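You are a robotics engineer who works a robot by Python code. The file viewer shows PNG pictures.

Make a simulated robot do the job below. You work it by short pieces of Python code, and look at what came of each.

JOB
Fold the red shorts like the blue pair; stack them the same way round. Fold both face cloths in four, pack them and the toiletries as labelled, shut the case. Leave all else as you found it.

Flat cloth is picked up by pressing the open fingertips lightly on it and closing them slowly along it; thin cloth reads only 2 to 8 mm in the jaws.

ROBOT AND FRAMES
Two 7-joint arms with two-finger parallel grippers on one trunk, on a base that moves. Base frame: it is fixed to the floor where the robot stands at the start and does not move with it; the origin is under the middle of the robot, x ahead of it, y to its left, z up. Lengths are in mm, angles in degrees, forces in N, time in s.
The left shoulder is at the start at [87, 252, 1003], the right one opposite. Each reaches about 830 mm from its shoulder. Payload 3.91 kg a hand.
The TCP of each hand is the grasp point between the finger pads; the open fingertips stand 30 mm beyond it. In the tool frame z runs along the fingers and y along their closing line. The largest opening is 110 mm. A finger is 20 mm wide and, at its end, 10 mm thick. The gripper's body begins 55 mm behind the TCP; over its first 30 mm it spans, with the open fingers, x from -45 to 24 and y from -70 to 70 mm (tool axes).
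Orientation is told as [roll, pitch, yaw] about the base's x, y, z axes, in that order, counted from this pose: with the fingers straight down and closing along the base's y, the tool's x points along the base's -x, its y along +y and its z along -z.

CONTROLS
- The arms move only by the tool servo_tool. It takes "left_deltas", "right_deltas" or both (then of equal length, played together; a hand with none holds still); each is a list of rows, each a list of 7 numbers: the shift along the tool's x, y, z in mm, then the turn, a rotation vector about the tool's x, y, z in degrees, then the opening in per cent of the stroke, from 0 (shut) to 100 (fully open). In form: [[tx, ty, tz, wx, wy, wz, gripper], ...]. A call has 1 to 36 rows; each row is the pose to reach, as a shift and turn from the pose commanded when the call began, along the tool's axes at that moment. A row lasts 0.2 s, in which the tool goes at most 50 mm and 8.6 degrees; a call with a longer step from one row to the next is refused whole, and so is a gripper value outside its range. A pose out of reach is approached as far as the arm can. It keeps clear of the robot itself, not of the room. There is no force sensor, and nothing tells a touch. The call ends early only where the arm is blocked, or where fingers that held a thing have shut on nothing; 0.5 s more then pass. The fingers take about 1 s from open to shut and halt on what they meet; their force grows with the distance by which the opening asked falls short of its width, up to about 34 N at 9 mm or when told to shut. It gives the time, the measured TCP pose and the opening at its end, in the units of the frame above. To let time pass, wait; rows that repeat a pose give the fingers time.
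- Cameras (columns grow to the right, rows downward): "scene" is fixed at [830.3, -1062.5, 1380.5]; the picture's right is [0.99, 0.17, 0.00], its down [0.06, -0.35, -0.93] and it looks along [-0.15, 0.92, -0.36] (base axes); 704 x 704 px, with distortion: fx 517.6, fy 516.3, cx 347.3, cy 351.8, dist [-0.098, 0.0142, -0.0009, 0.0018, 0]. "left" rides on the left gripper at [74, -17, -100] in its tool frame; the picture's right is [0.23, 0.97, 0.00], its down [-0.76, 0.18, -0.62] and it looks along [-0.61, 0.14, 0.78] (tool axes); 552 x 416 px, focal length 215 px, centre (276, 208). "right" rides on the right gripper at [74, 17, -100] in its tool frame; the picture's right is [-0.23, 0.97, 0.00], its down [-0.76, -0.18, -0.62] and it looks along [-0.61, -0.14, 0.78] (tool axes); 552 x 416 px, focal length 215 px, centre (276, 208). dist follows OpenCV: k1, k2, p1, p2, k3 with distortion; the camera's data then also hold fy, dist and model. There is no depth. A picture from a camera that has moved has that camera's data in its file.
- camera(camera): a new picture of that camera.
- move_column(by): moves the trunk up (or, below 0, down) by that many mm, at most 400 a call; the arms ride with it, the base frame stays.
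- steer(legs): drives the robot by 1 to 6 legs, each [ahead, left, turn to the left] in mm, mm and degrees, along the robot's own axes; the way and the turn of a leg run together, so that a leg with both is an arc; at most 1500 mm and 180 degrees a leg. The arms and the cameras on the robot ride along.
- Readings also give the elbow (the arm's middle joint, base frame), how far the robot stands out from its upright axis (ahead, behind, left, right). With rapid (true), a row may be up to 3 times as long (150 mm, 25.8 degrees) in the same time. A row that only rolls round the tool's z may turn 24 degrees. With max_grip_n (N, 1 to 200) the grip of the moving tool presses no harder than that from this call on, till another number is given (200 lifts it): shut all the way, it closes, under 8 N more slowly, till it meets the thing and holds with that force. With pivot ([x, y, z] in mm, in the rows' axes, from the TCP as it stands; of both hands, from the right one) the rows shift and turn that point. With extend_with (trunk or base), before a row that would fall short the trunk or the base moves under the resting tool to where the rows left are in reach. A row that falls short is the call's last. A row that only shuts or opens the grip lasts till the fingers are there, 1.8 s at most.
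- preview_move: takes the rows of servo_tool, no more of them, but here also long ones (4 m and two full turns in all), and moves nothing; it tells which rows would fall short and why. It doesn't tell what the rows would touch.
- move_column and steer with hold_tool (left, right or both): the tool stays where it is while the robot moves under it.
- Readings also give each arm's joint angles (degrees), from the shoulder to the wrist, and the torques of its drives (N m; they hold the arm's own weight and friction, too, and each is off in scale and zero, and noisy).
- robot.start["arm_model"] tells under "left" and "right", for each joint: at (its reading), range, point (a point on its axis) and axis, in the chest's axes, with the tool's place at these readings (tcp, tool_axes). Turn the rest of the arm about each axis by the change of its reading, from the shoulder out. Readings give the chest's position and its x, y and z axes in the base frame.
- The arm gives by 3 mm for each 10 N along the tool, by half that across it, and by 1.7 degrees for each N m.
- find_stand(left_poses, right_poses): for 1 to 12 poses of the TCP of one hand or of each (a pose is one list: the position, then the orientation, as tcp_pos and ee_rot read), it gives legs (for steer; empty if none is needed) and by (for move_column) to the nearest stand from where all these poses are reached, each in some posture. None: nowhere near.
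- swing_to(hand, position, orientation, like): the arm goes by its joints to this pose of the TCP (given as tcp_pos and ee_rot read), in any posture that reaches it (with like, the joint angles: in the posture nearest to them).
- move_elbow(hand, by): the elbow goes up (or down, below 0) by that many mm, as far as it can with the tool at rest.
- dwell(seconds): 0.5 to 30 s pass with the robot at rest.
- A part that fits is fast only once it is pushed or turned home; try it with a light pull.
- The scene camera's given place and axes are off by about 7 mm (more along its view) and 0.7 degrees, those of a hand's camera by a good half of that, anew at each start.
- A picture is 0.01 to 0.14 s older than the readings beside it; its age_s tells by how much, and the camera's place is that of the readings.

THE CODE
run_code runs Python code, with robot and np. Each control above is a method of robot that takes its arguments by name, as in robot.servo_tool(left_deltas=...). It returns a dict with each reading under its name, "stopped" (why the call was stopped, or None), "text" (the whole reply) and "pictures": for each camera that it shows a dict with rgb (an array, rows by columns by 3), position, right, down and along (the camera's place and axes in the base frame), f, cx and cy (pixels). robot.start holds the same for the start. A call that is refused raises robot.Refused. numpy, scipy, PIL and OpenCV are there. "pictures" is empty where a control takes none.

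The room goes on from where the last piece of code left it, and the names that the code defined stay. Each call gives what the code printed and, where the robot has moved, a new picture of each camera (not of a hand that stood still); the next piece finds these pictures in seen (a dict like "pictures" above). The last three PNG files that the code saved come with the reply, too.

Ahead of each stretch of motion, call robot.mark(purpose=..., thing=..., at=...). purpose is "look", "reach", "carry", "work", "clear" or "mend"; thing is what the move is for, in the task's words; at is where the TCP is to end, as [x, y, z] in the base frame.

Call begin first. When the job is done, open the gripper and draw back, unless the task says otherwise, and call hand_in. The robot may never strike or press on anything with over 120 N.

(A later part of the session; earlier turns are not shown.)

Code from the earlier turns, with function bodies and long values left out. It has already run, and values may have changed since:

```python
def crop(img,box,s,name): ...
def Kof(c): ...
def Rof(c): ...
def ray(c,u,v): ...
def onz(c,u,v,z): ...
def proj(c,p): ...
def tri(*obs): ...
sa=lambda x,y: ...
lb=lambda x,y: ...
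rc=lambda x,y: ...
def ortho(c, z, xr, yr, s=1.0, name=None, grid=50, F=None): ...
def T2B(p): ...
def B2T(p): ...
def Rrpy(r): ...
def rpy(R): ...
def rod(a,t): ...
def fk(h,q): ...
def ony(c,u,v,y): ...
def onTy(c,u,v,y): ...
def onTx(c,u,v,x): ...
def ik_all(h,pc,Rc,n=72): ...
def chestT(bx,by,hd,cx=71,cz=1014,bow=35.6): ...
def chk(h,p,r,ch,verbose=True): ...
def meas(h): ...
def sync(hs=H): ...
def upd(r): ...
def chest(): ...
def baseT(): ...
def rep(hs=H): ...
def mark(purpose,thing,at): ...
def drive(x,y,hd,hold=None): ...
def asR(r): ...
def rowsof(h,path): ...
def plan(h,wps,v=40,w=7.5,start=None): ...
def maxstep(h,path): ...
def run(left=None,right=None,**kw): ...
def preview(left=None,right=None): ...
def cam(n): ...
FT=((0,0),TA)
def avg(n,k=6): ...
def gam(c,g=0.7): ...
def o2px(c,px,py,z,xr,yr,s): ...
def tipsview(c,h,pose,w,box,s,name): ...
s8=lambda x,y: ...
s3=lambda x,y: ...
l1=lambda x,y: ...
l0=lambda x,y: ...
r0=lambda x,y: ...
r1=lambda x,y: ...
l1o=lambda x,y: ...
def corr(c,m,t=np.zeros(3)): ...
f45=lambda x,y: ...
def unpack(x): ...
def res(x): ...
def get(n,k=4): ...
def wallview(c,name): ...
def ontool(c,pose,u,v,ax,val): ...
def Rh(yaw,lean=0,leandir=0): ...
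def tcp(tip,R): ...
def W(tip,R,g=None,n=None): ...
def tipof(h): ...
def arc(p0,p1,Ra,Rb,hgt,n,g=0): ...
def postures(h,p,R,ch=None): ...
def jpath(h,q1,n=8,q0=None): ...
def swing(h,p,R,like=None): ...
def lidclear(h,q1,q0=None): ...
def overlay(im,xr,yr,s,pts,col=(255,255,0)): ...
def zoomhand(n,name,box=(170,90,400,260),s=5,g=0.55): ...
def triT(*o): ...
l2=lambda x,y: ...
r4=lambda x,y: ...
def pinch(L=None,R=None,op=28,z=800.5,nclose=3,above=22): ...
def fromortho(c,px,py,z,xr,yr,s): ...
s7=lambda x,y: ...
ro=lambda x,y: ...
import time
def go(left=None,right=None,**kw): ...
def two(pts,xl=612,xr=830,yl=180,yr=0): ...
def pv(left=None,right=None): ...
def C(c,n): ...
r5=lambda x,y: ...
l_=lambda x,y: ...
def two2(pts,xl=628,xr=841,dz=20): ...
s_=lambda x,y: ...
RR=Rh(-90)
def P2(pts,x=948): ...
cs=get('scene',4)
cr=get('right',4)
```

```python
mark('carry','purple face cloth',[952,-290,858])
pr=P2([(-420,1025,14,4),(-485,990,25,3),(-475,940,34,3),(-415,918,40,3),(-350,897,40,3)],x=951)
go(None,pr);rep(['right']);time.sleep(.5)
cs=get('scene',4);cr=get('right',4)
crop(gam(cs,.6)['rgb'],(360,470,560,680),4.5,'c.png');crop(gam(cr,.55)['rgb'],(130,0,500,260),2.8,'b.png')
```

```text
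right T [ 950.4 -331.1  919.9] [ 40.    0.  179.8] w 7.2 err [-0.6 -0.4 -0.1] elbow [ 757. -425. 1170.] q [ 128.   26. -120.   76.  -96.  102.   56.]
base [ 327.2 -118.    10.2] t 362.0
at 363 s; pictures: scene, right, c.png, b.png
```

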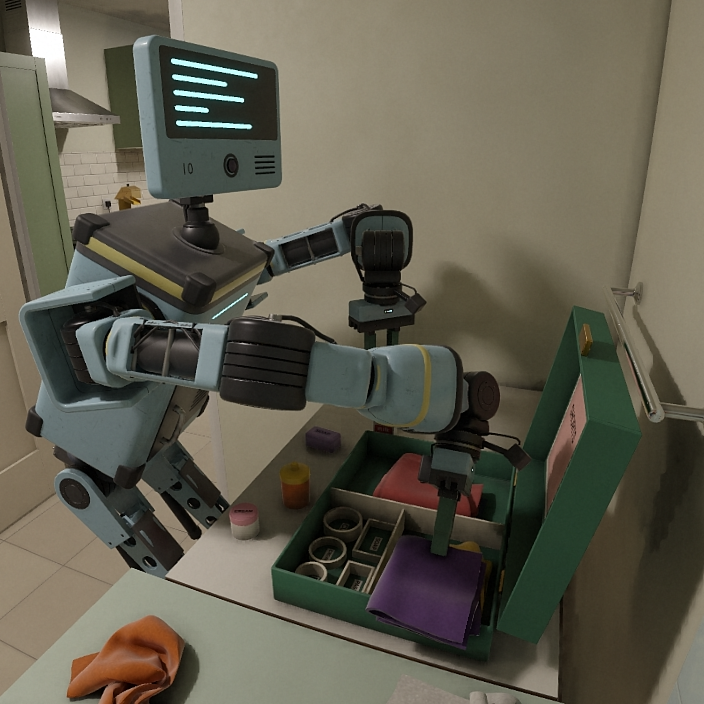

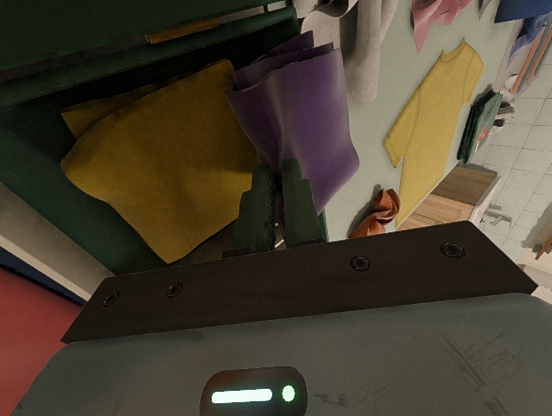

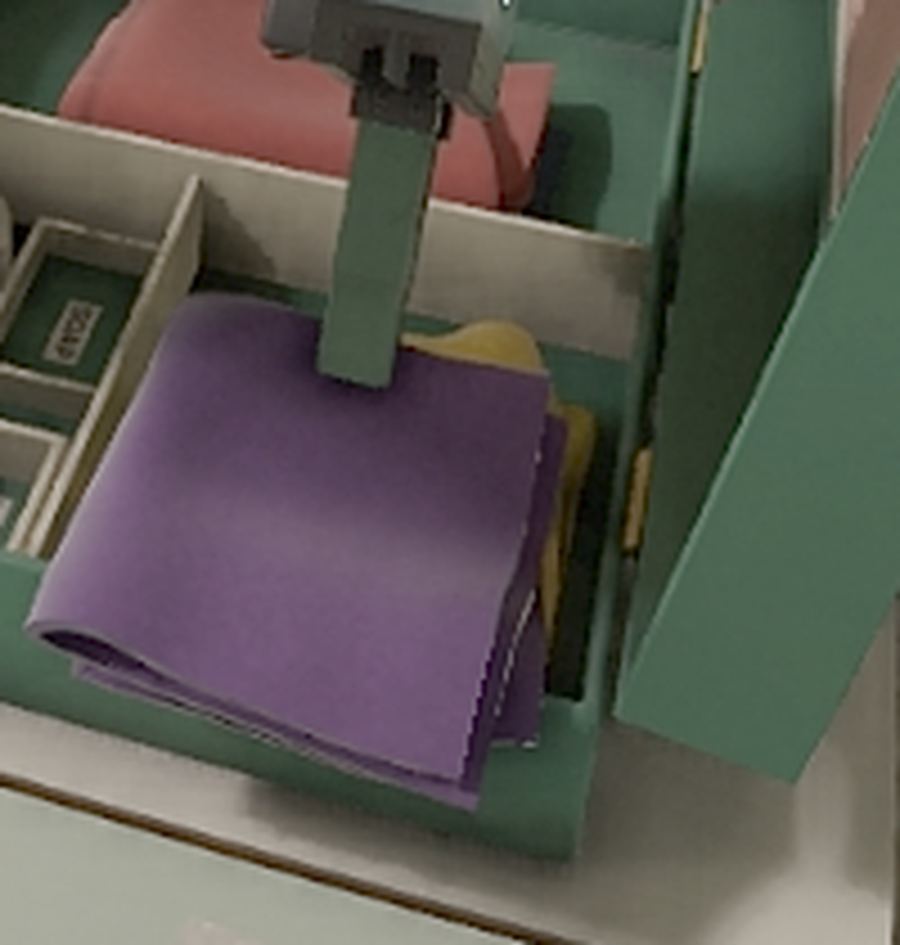

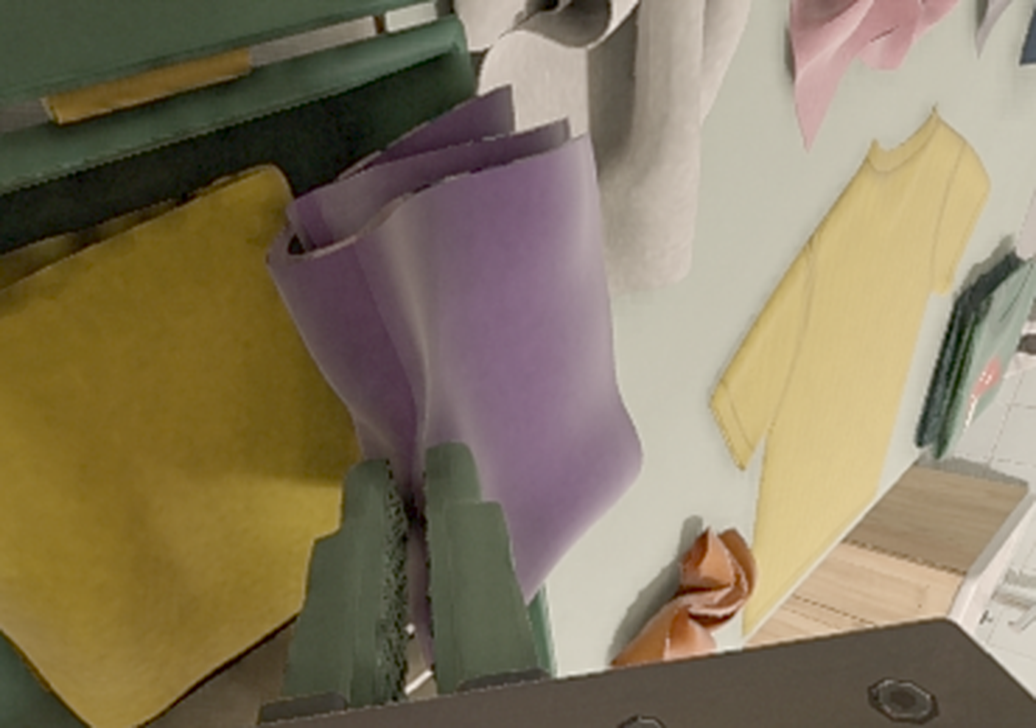

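```python
s_=lambda x,y:(cs,360+x/4.5,470+y/4.5);r_=lambda x,y:(cr,130+x/2.8,y/2.8)
print(triT(s_(460,778),r_(585,135)),triT(s_(477,805),r_(568,120)),triT(s_(537,742),r_(510,87)),triT(s_(30,625),r_(640,460)))
pr=P2([(-312,880,40,3),(-280,861,40,3)],x=953)
go(None,pr);rep(['right']);time.sleep(.5)
cs=get('scene',4);cr=get('right',4)
crop(gam(cs,.6)['rgb'],(360,470,560,680),4.5,'c.png');crop(gam(cr,.55)['rgb'],(130,0,500,260),2.8,'b.png')
```

```text
(array([1000., -461.,  865.]), [0.5, 0.5]) (array([1004., -462.,  858.]), [0.9, 0.9]) (array([1016., -438.,  858.]), [0.8, 0.8]) (array([ 888., -466.,  880.]), [3.0, 3.0])
right T [ 953.9 -260.8  884.7] [ 39.9   0.  179.9] w 7.2 err [ 0.9 -0.1  0.7] elbow [ 767. -359. 1139.] q [ 122.   15. -118.   65.  -96.  102.   58.]
base [ 327.3 -118.1   10.2] t 365.1
at 365 s; pictures: scene, right, c.png, b.png
```

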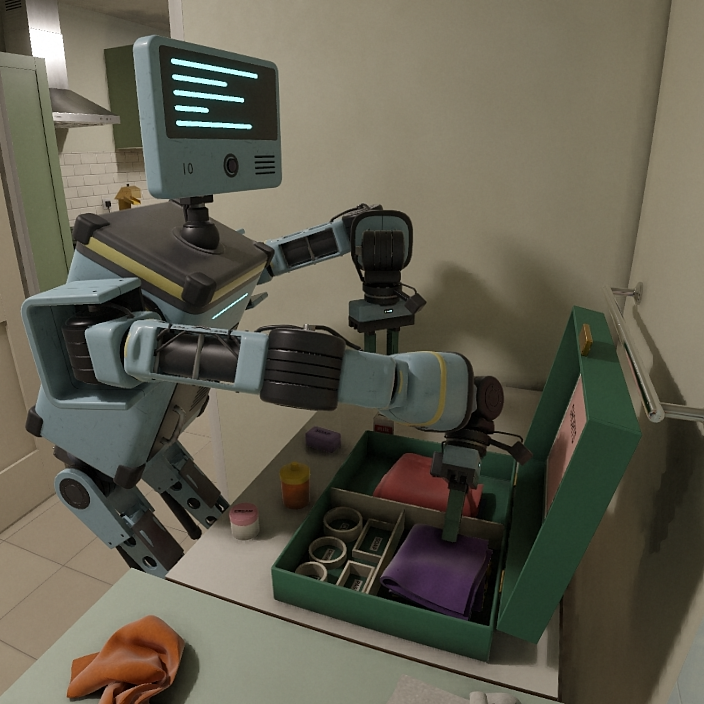

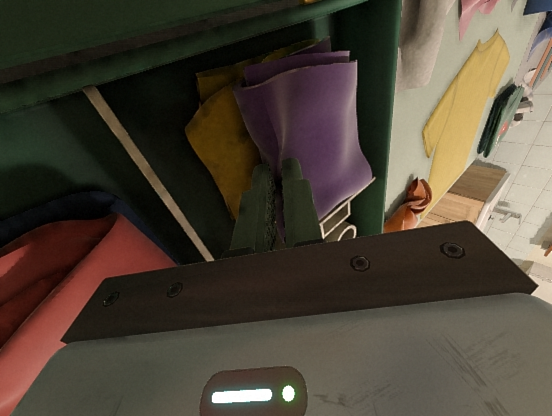

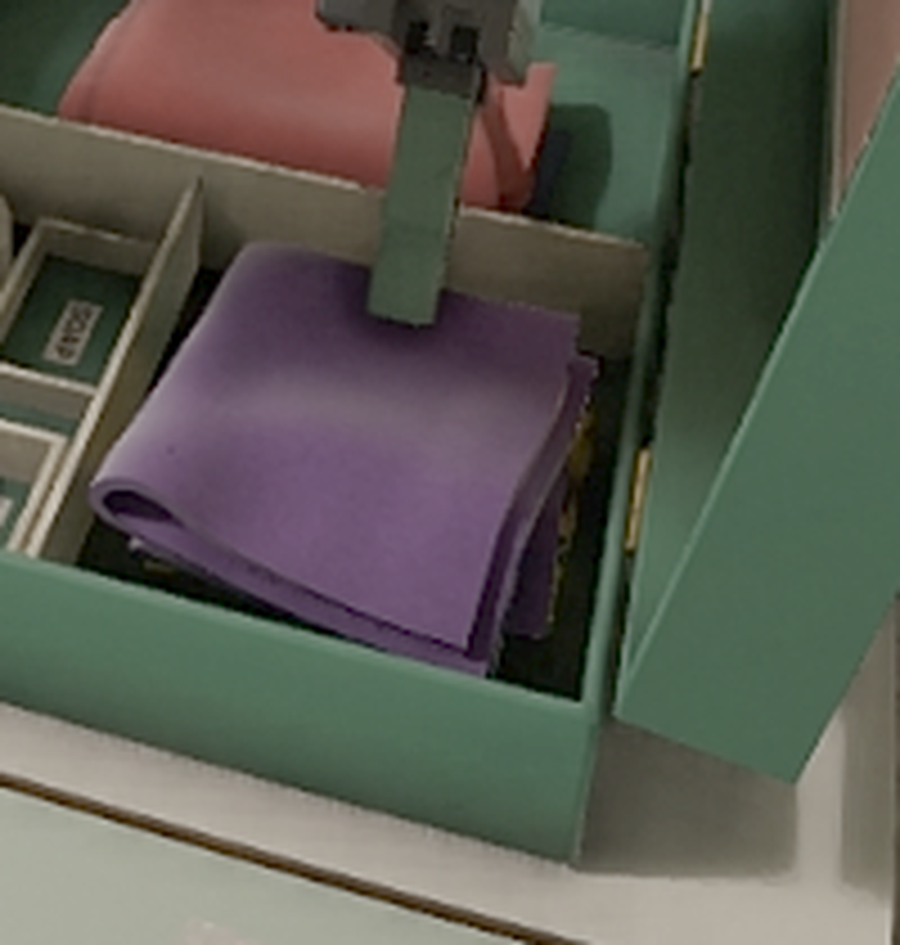

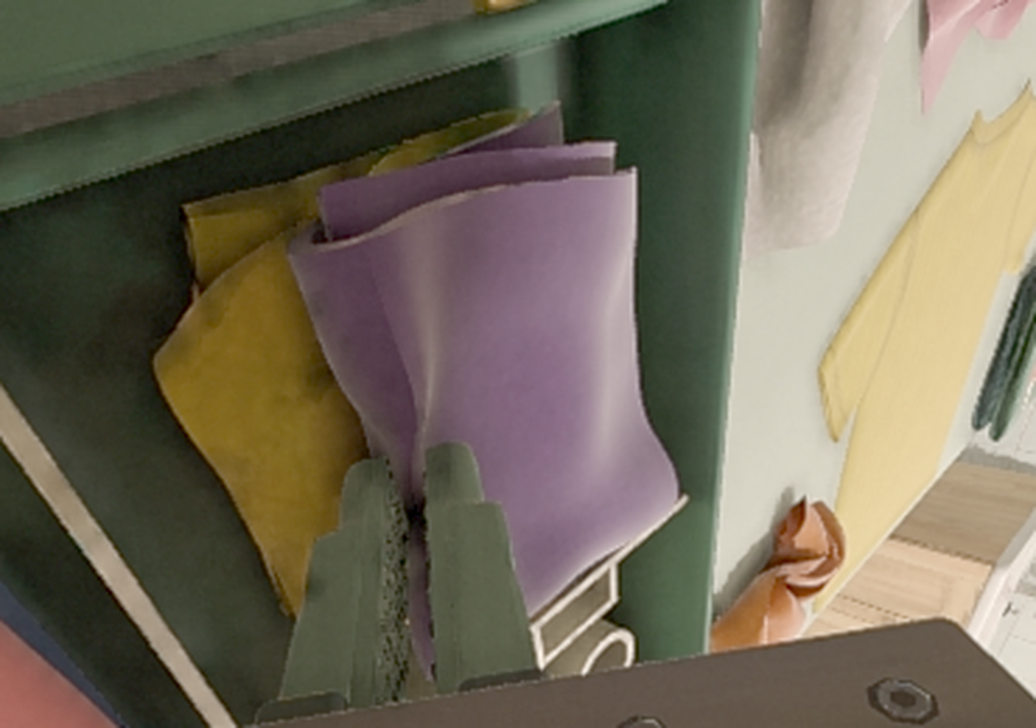

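```python
mark('clear','purple face cloth',[840,-320,980])
u=np.array([0,np.sin(np.radians(43)),np.cos(np.radians(43))]);t=np.array([953,-277,859.])
pr=plan('right',[W(t,Rh(-180,43,90),0,1),W(t+3*u,Rh(-180,43,90),22,1),W(t+45*u,Rh(-180,38,90),24,2),W([935,-262,950],Rh(-175,18,90),30,3),W([890,-320,980],Rh(-160),40,4)])
go(None,pr);rep(['right']);time.sleep(1)
cs=get('scene',6);cr=get('right',6)
crop(gam(cs,.6)['rgb'],(360,470,560,680),4.5,'c.png');crop(gam(cr,.6)['rgb'],(60,0,500,260),2.4,'b.png')
```

```text
right T [ 890.4 -320.7 1011.3] [   0.     0.  -159.9] w 40.4 err [ 0.4 -0.7  1.3] elbow [ 693. -558. 1188.] q [ 134.   52. -100.   98.  -80.   92.   36.]
base [ 327.3 -118.1   10.2] t 368.0
at 368 s; pictures: scene, right, c.png, b.png
```

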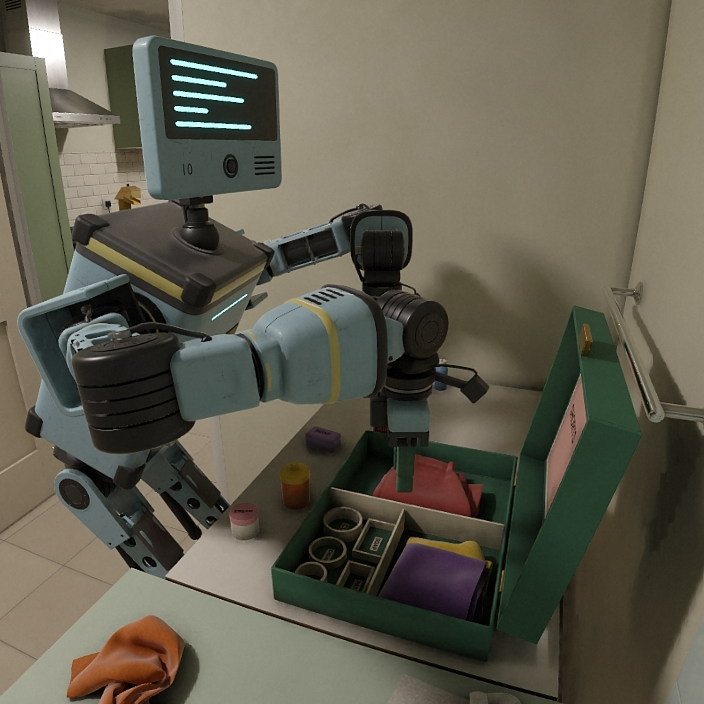

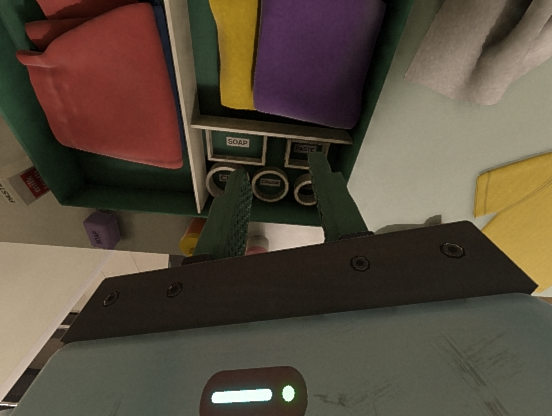

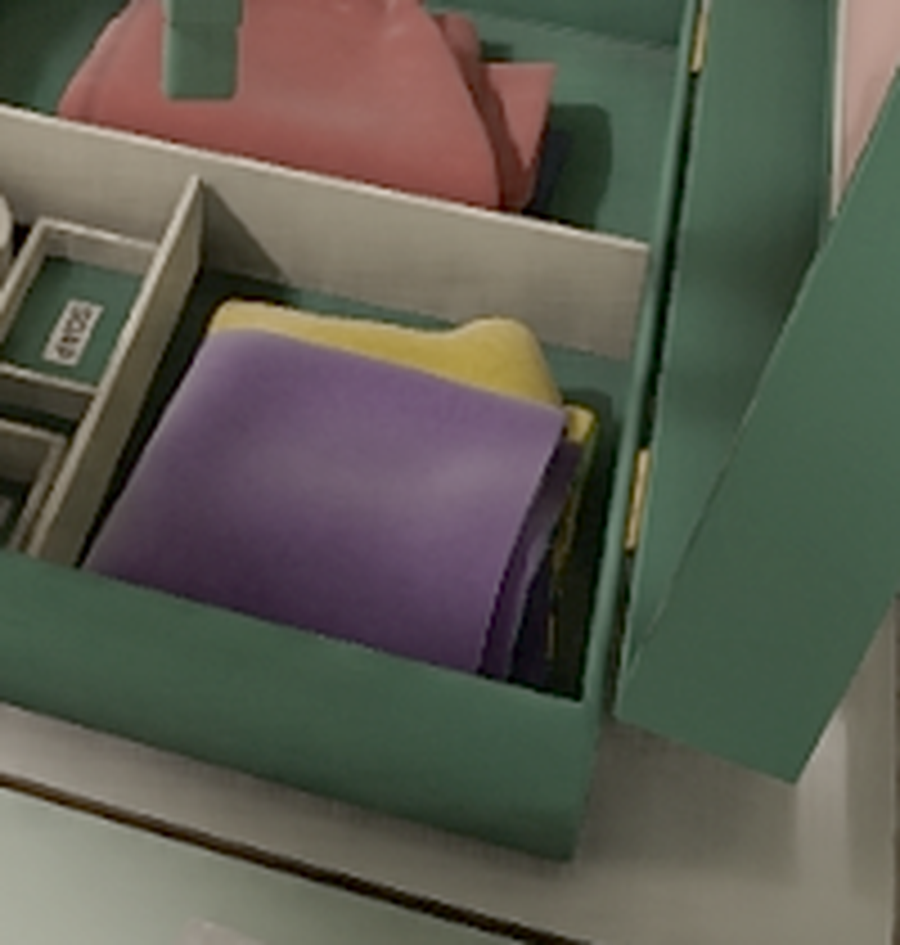

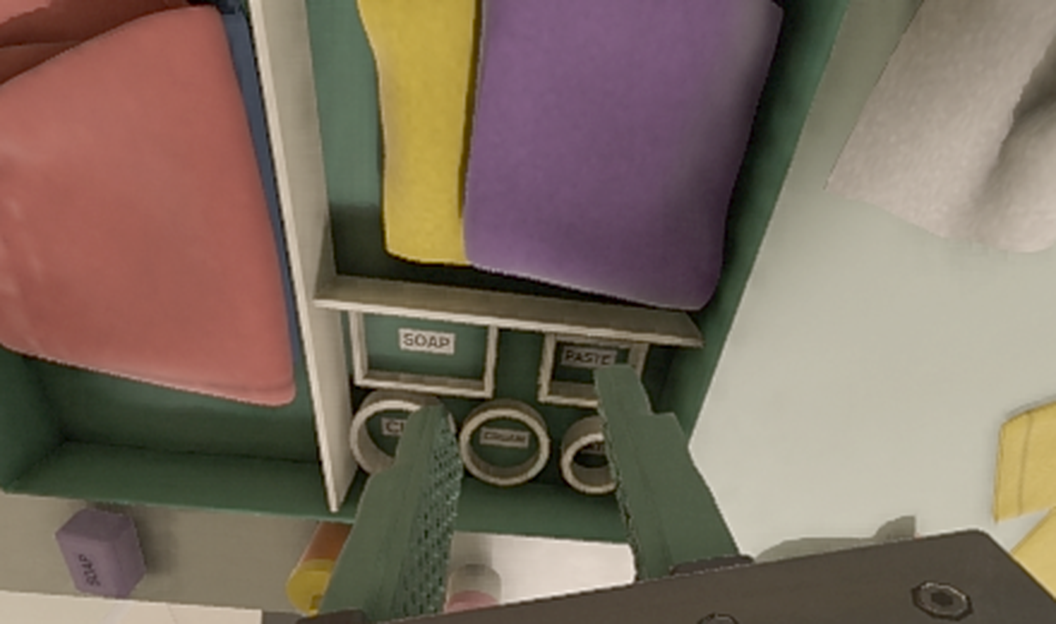

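```python
ortho(gam(cr,.55),840,(720,1030),(-450,-200),3.6,'a.png',F=FT,grid=25)
s_=lambda x,y:(cs,360+x/4.5,470+y/4.5);r_=lambda x,y:(cr,60+x/2.4,y/2.4)
print(B2T(cr['position']))
crop(gam(cr,.5)['rgb'],(240,0,420,150),6,'b.png')
crop(gam(cs,.5)['rgb'],(440,540,510,630),11,'c.png')
```

```text
[ 961.4 -311.4 1106.8]
at 368 s; pictures: a.png, b.png, c.png
```

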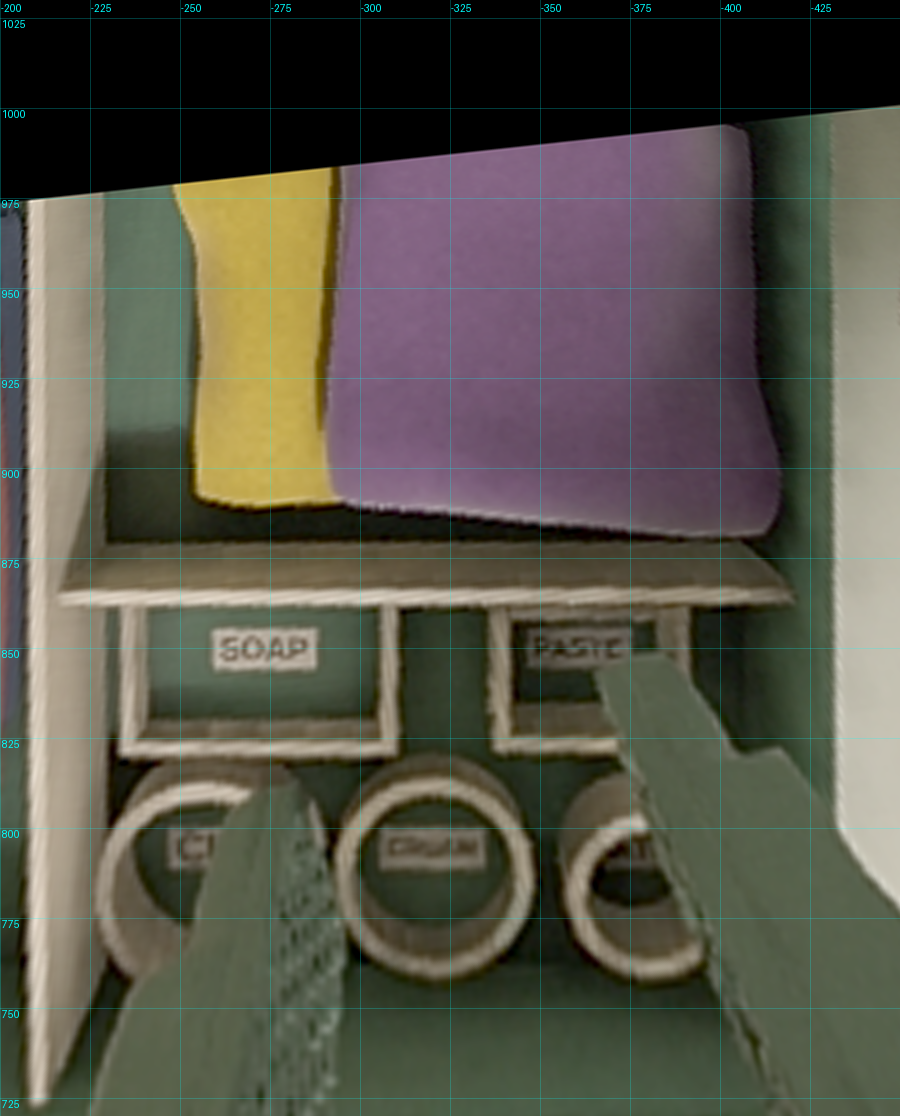

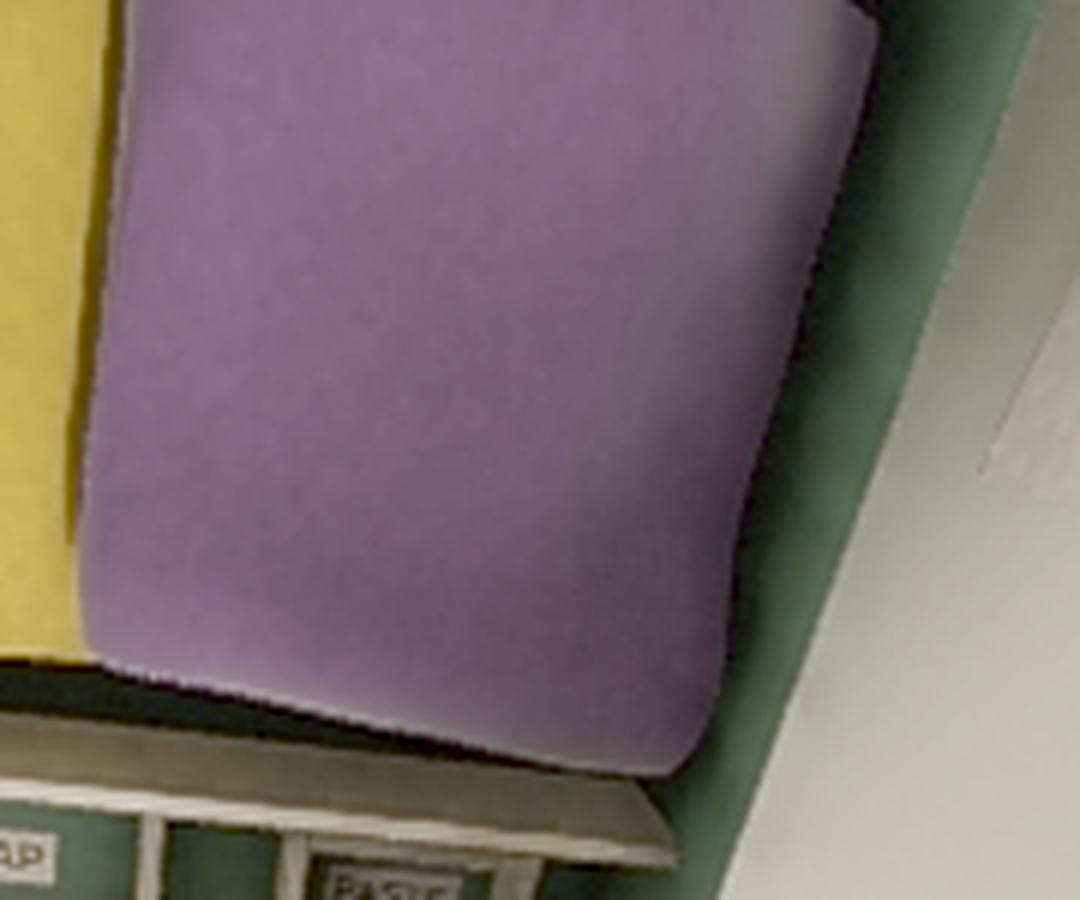

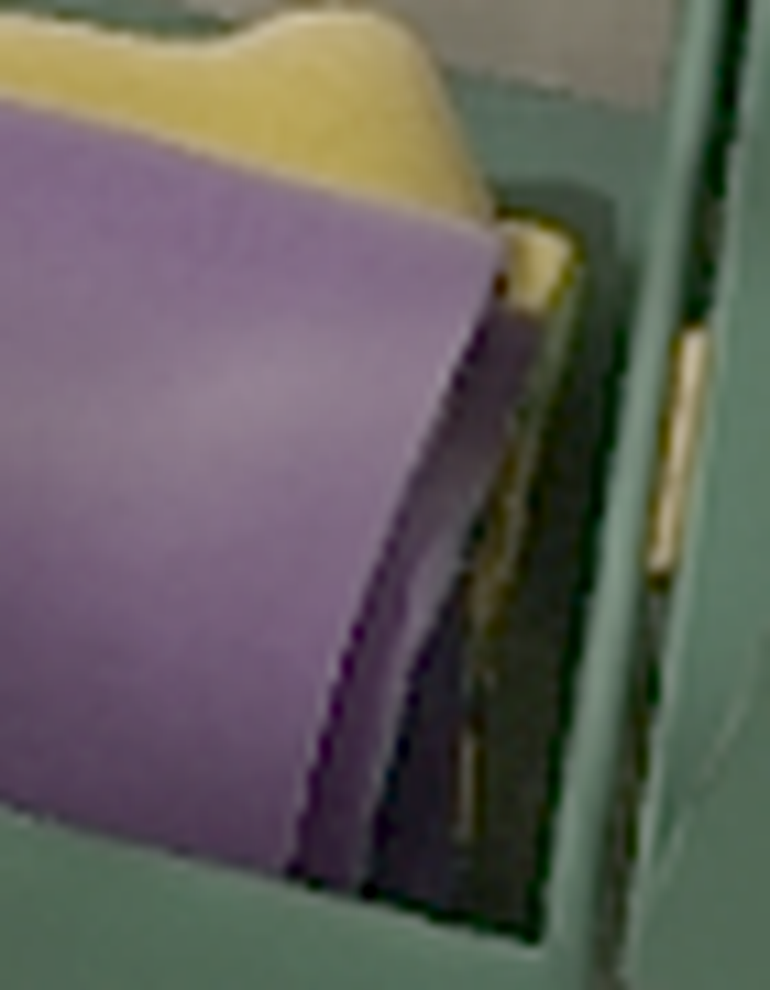

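```python
mark('look','purple face cloth',[952,-375,915])
go(None,plan('right',[W([952,-375,915],Rh(-180),34,4)]));time.sleep(.3)
cr=get('right',12)
crop(gam(cr,.45)['rgb'],(130,0,400,200),4,'b.png');ortho(gam(cr,.45),830,(860,1040),(-440,-240),5.5,'a.png',F=FT,grid=25);print(B2T(cr['position']))
```

```text
[1022.9 -391.7 1040.3]
at 369 s; pictures: scene, right, b.png, a.png
```

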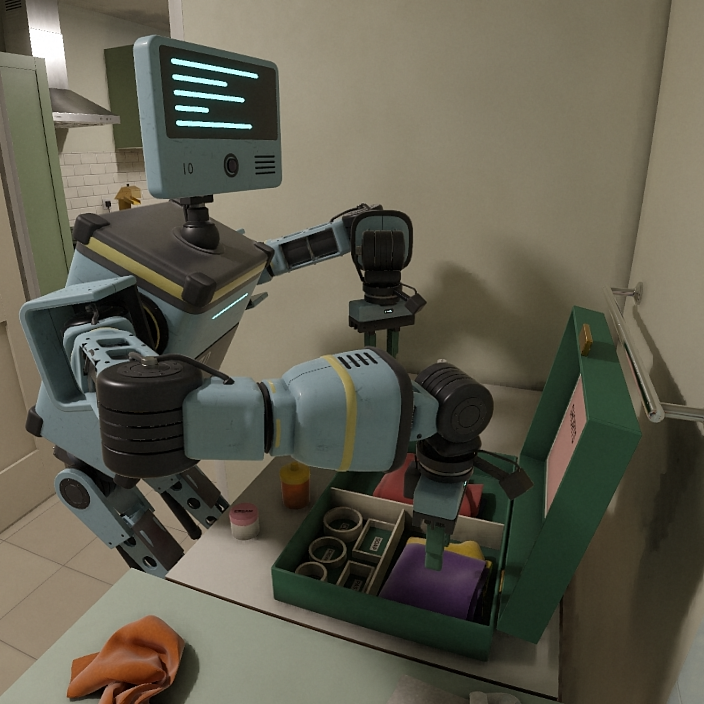

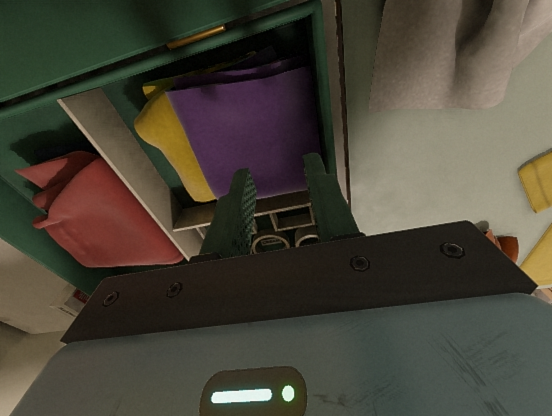

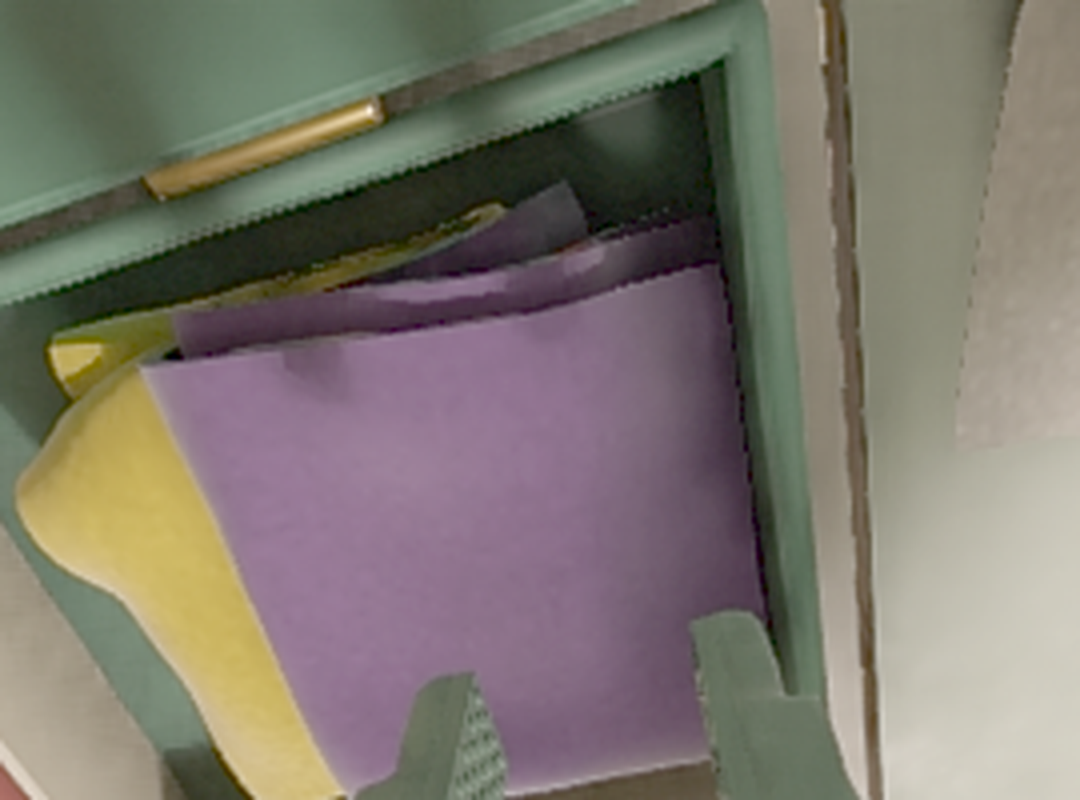

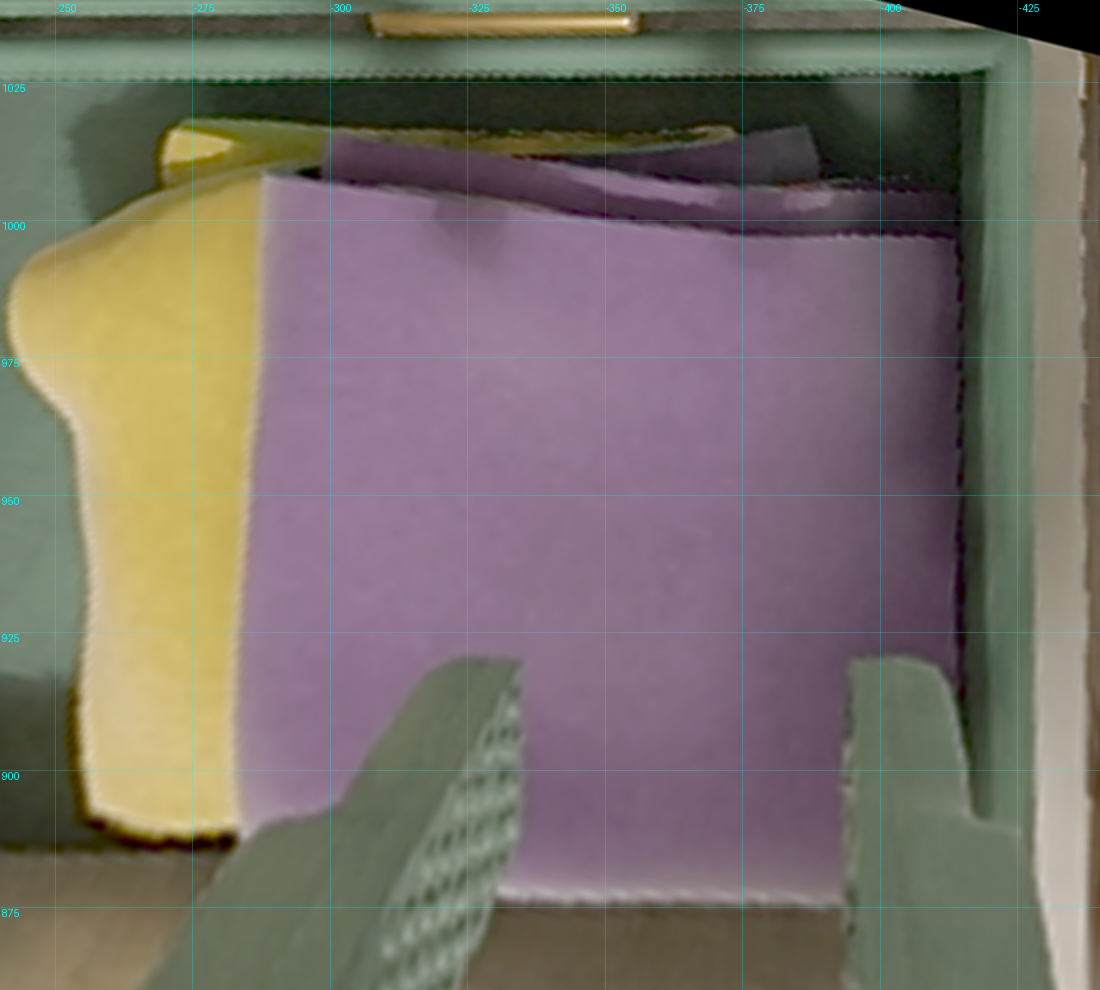

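```python
cs=get('scene',8)
print('apex top corner',triT((cs,440+500/11,540+232/11),(cr,130+142/4,366/4)),'inner',triT((cs,440+545/11,540+315/11),(cr,130+172/4,313/4)))
print('yellow bump',triT((cs,440+345/11,540+12/11),(cr,130+18/4,490/4)))
crop(gam(cs,.5)['rgb'],(370,520,510,630),7.5,'c.png')
```

```text
apex top corner (array([1009., -295.,  843.]), [0.3, 0.3]) inner (array([1016., -305.,  840.]), [0.1, 0.1])
yellow bump (array([ 986., -240.,  825.]), [4.7, 4.7])
at 369 s; pictures: c.png
```

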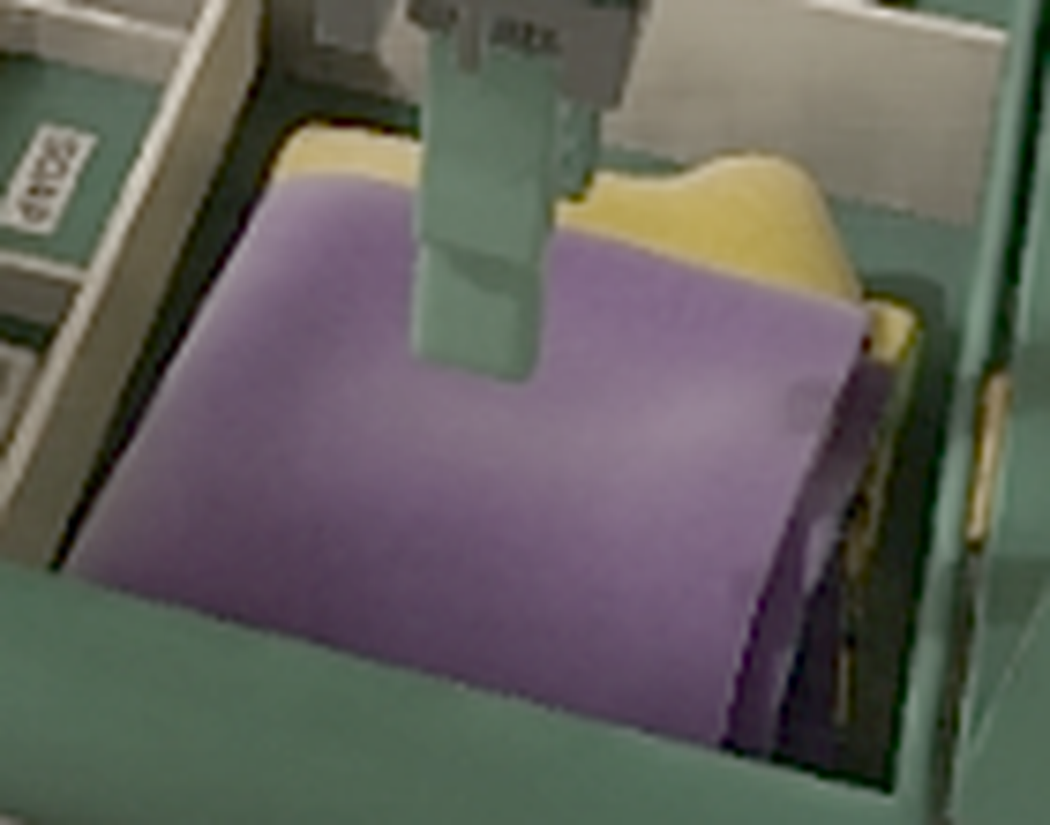

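```python
mark('mend','purple face cloth',[947,-305,839])
R_=Rh(-180)
go(None,plan('right',[W([947,-338,868],R_,0,3),W([947,-337,839],R_,0,3),W([947,-319,839],R_,0,3)]));time.sleep(.3)
cr=get('right',10);rep(['right'])
crop(gam(cr,.45)['rgb'],(150,0,480,200),3.3,'b.png');ortho(gam(cr,.45),830,(860,1040),(-440,-220),5,'a.png',F=FT,grid=25);print(B2T(cr['position']))
cs=get('scene',6);crop(gam(cs,.5)['rgb'],(370,520,510,630),7.5,'c.png')
```

```text
right T [ 946.9 -319.3  870.2] [  0.1   0.  179.9] w 0.0 err [-0.1 -0.3  1.2] elbow [ 724. -521. 1129.] q [ 119.   44. -105.   83.  -87.   77.   48.]
base [ 327.3 -118.1   10.2] t 371.4
[1016.7 -335.4  965.8]
at 371 s; pictures: scene, right, b.png, a.png, c.png
```

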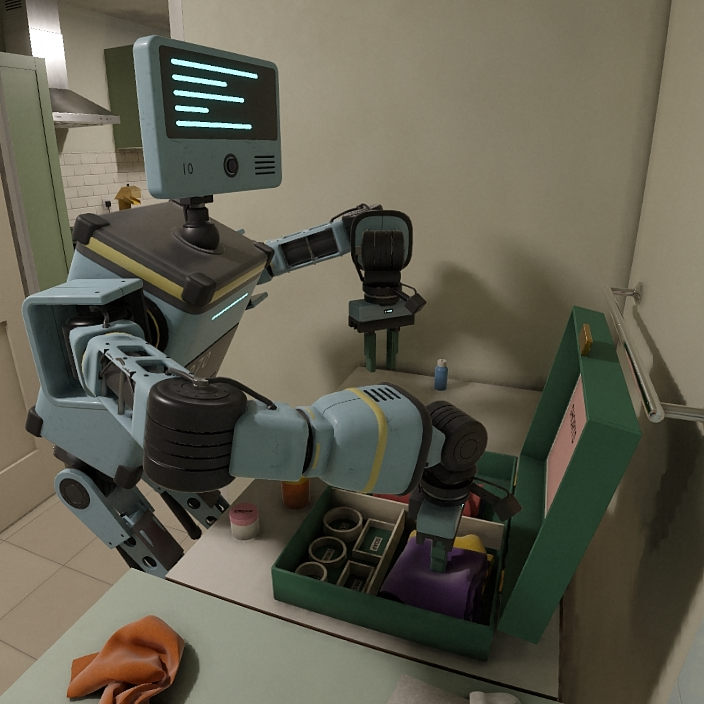

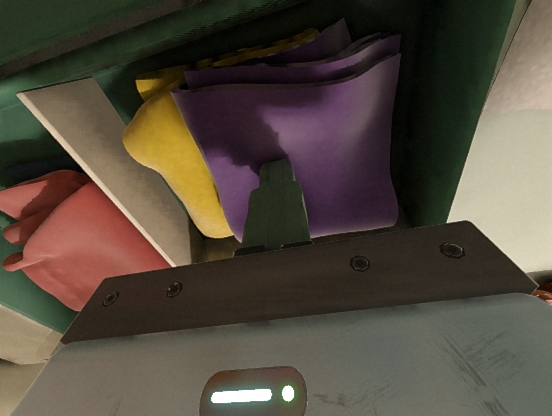

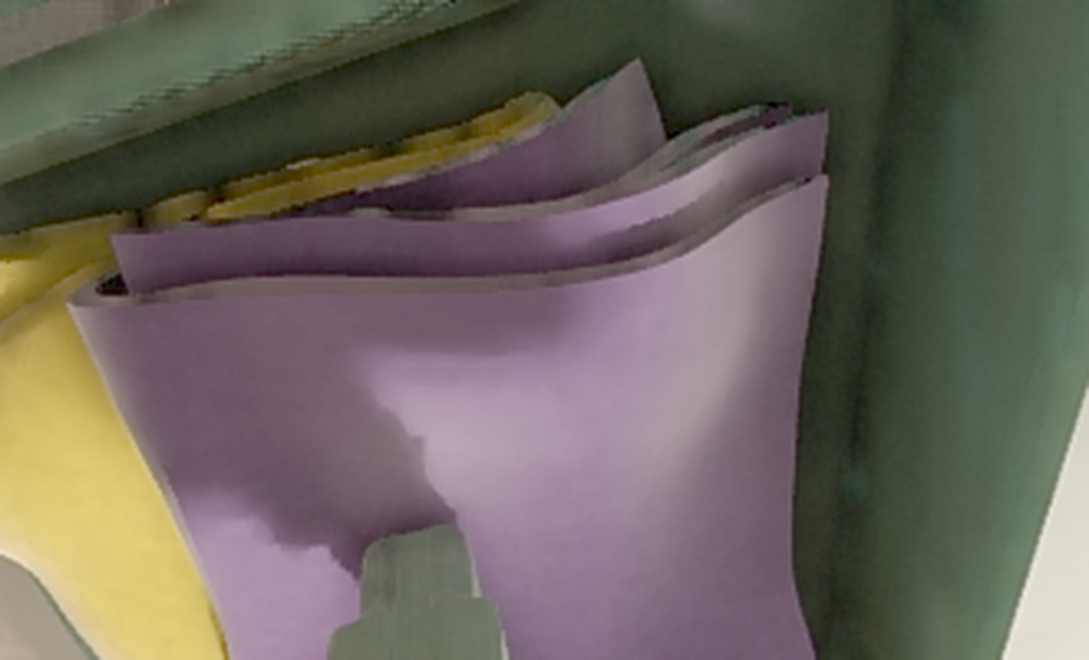

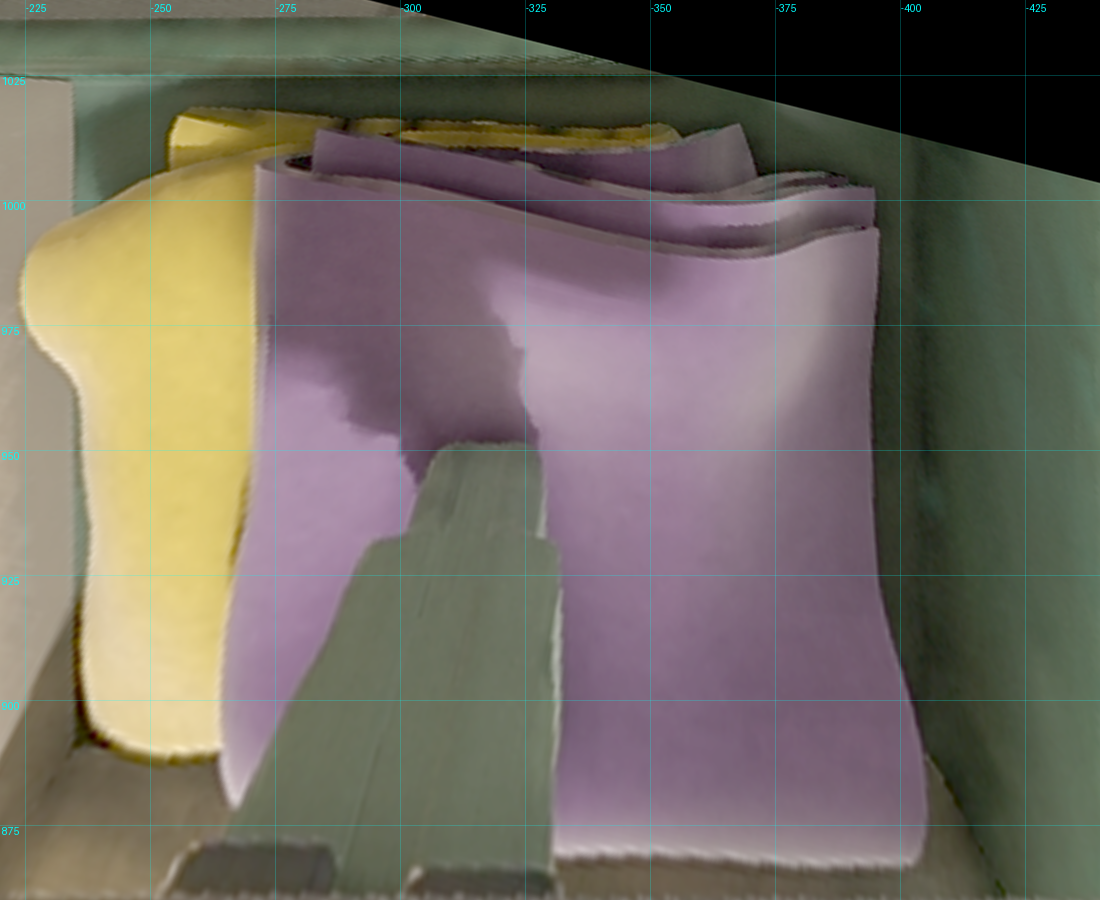

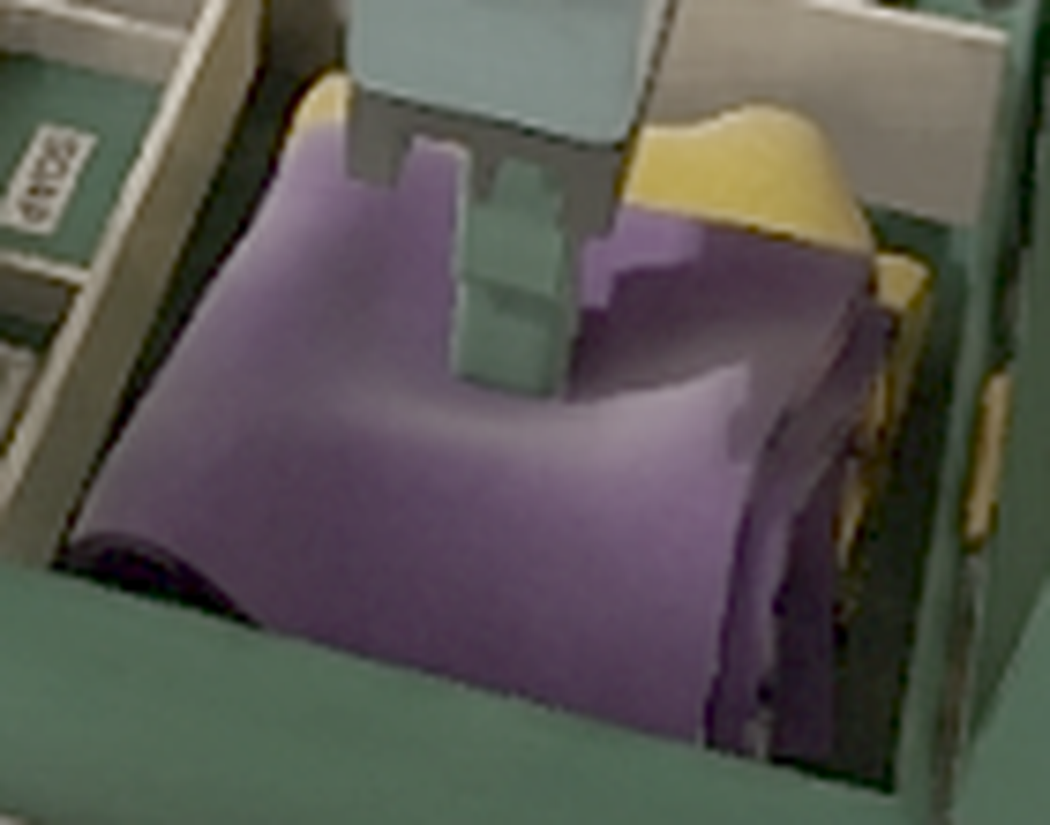

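```python
mark('reach','bath bottle',[815,364,930])
go(None,plan('right',[W([947,-319,880],R_,0,2),W([860,-318,940],R_,20,3),W([775,-315,945],R_,45,3)]));time.sleep(.3)
cr=get('right',12);cs=get('scene',12);rep(['right']);RH1=cr
crop(gam(cr,.55)['rgb'],(130,0,430,200),3.6,'b.png');ortho(gam(cr,.55),825,(720,890),(-435,-205),5,'a.png',F=FT,grid=25);print(B2T(cr['position']))
crop(gam(cs,.6)['rgb'],(270,480,420,610),7,'c.png')
```

```text
right T [ 775.3 -315.2  975.6] [  0.2   0.1 179.8] w 44.8 err [ 0.3 -0.2  0.6] elbow [ 657. -600. 1176.] q [ 134.   61. -102.  126.  -82.   88.   73.]
base [ 327.3 -118.1   10.2] t 373.5
[ 844.6 -330.8 1071.2]
at 373 s; pictures: scene, right, b.png, a.png, c.png
```

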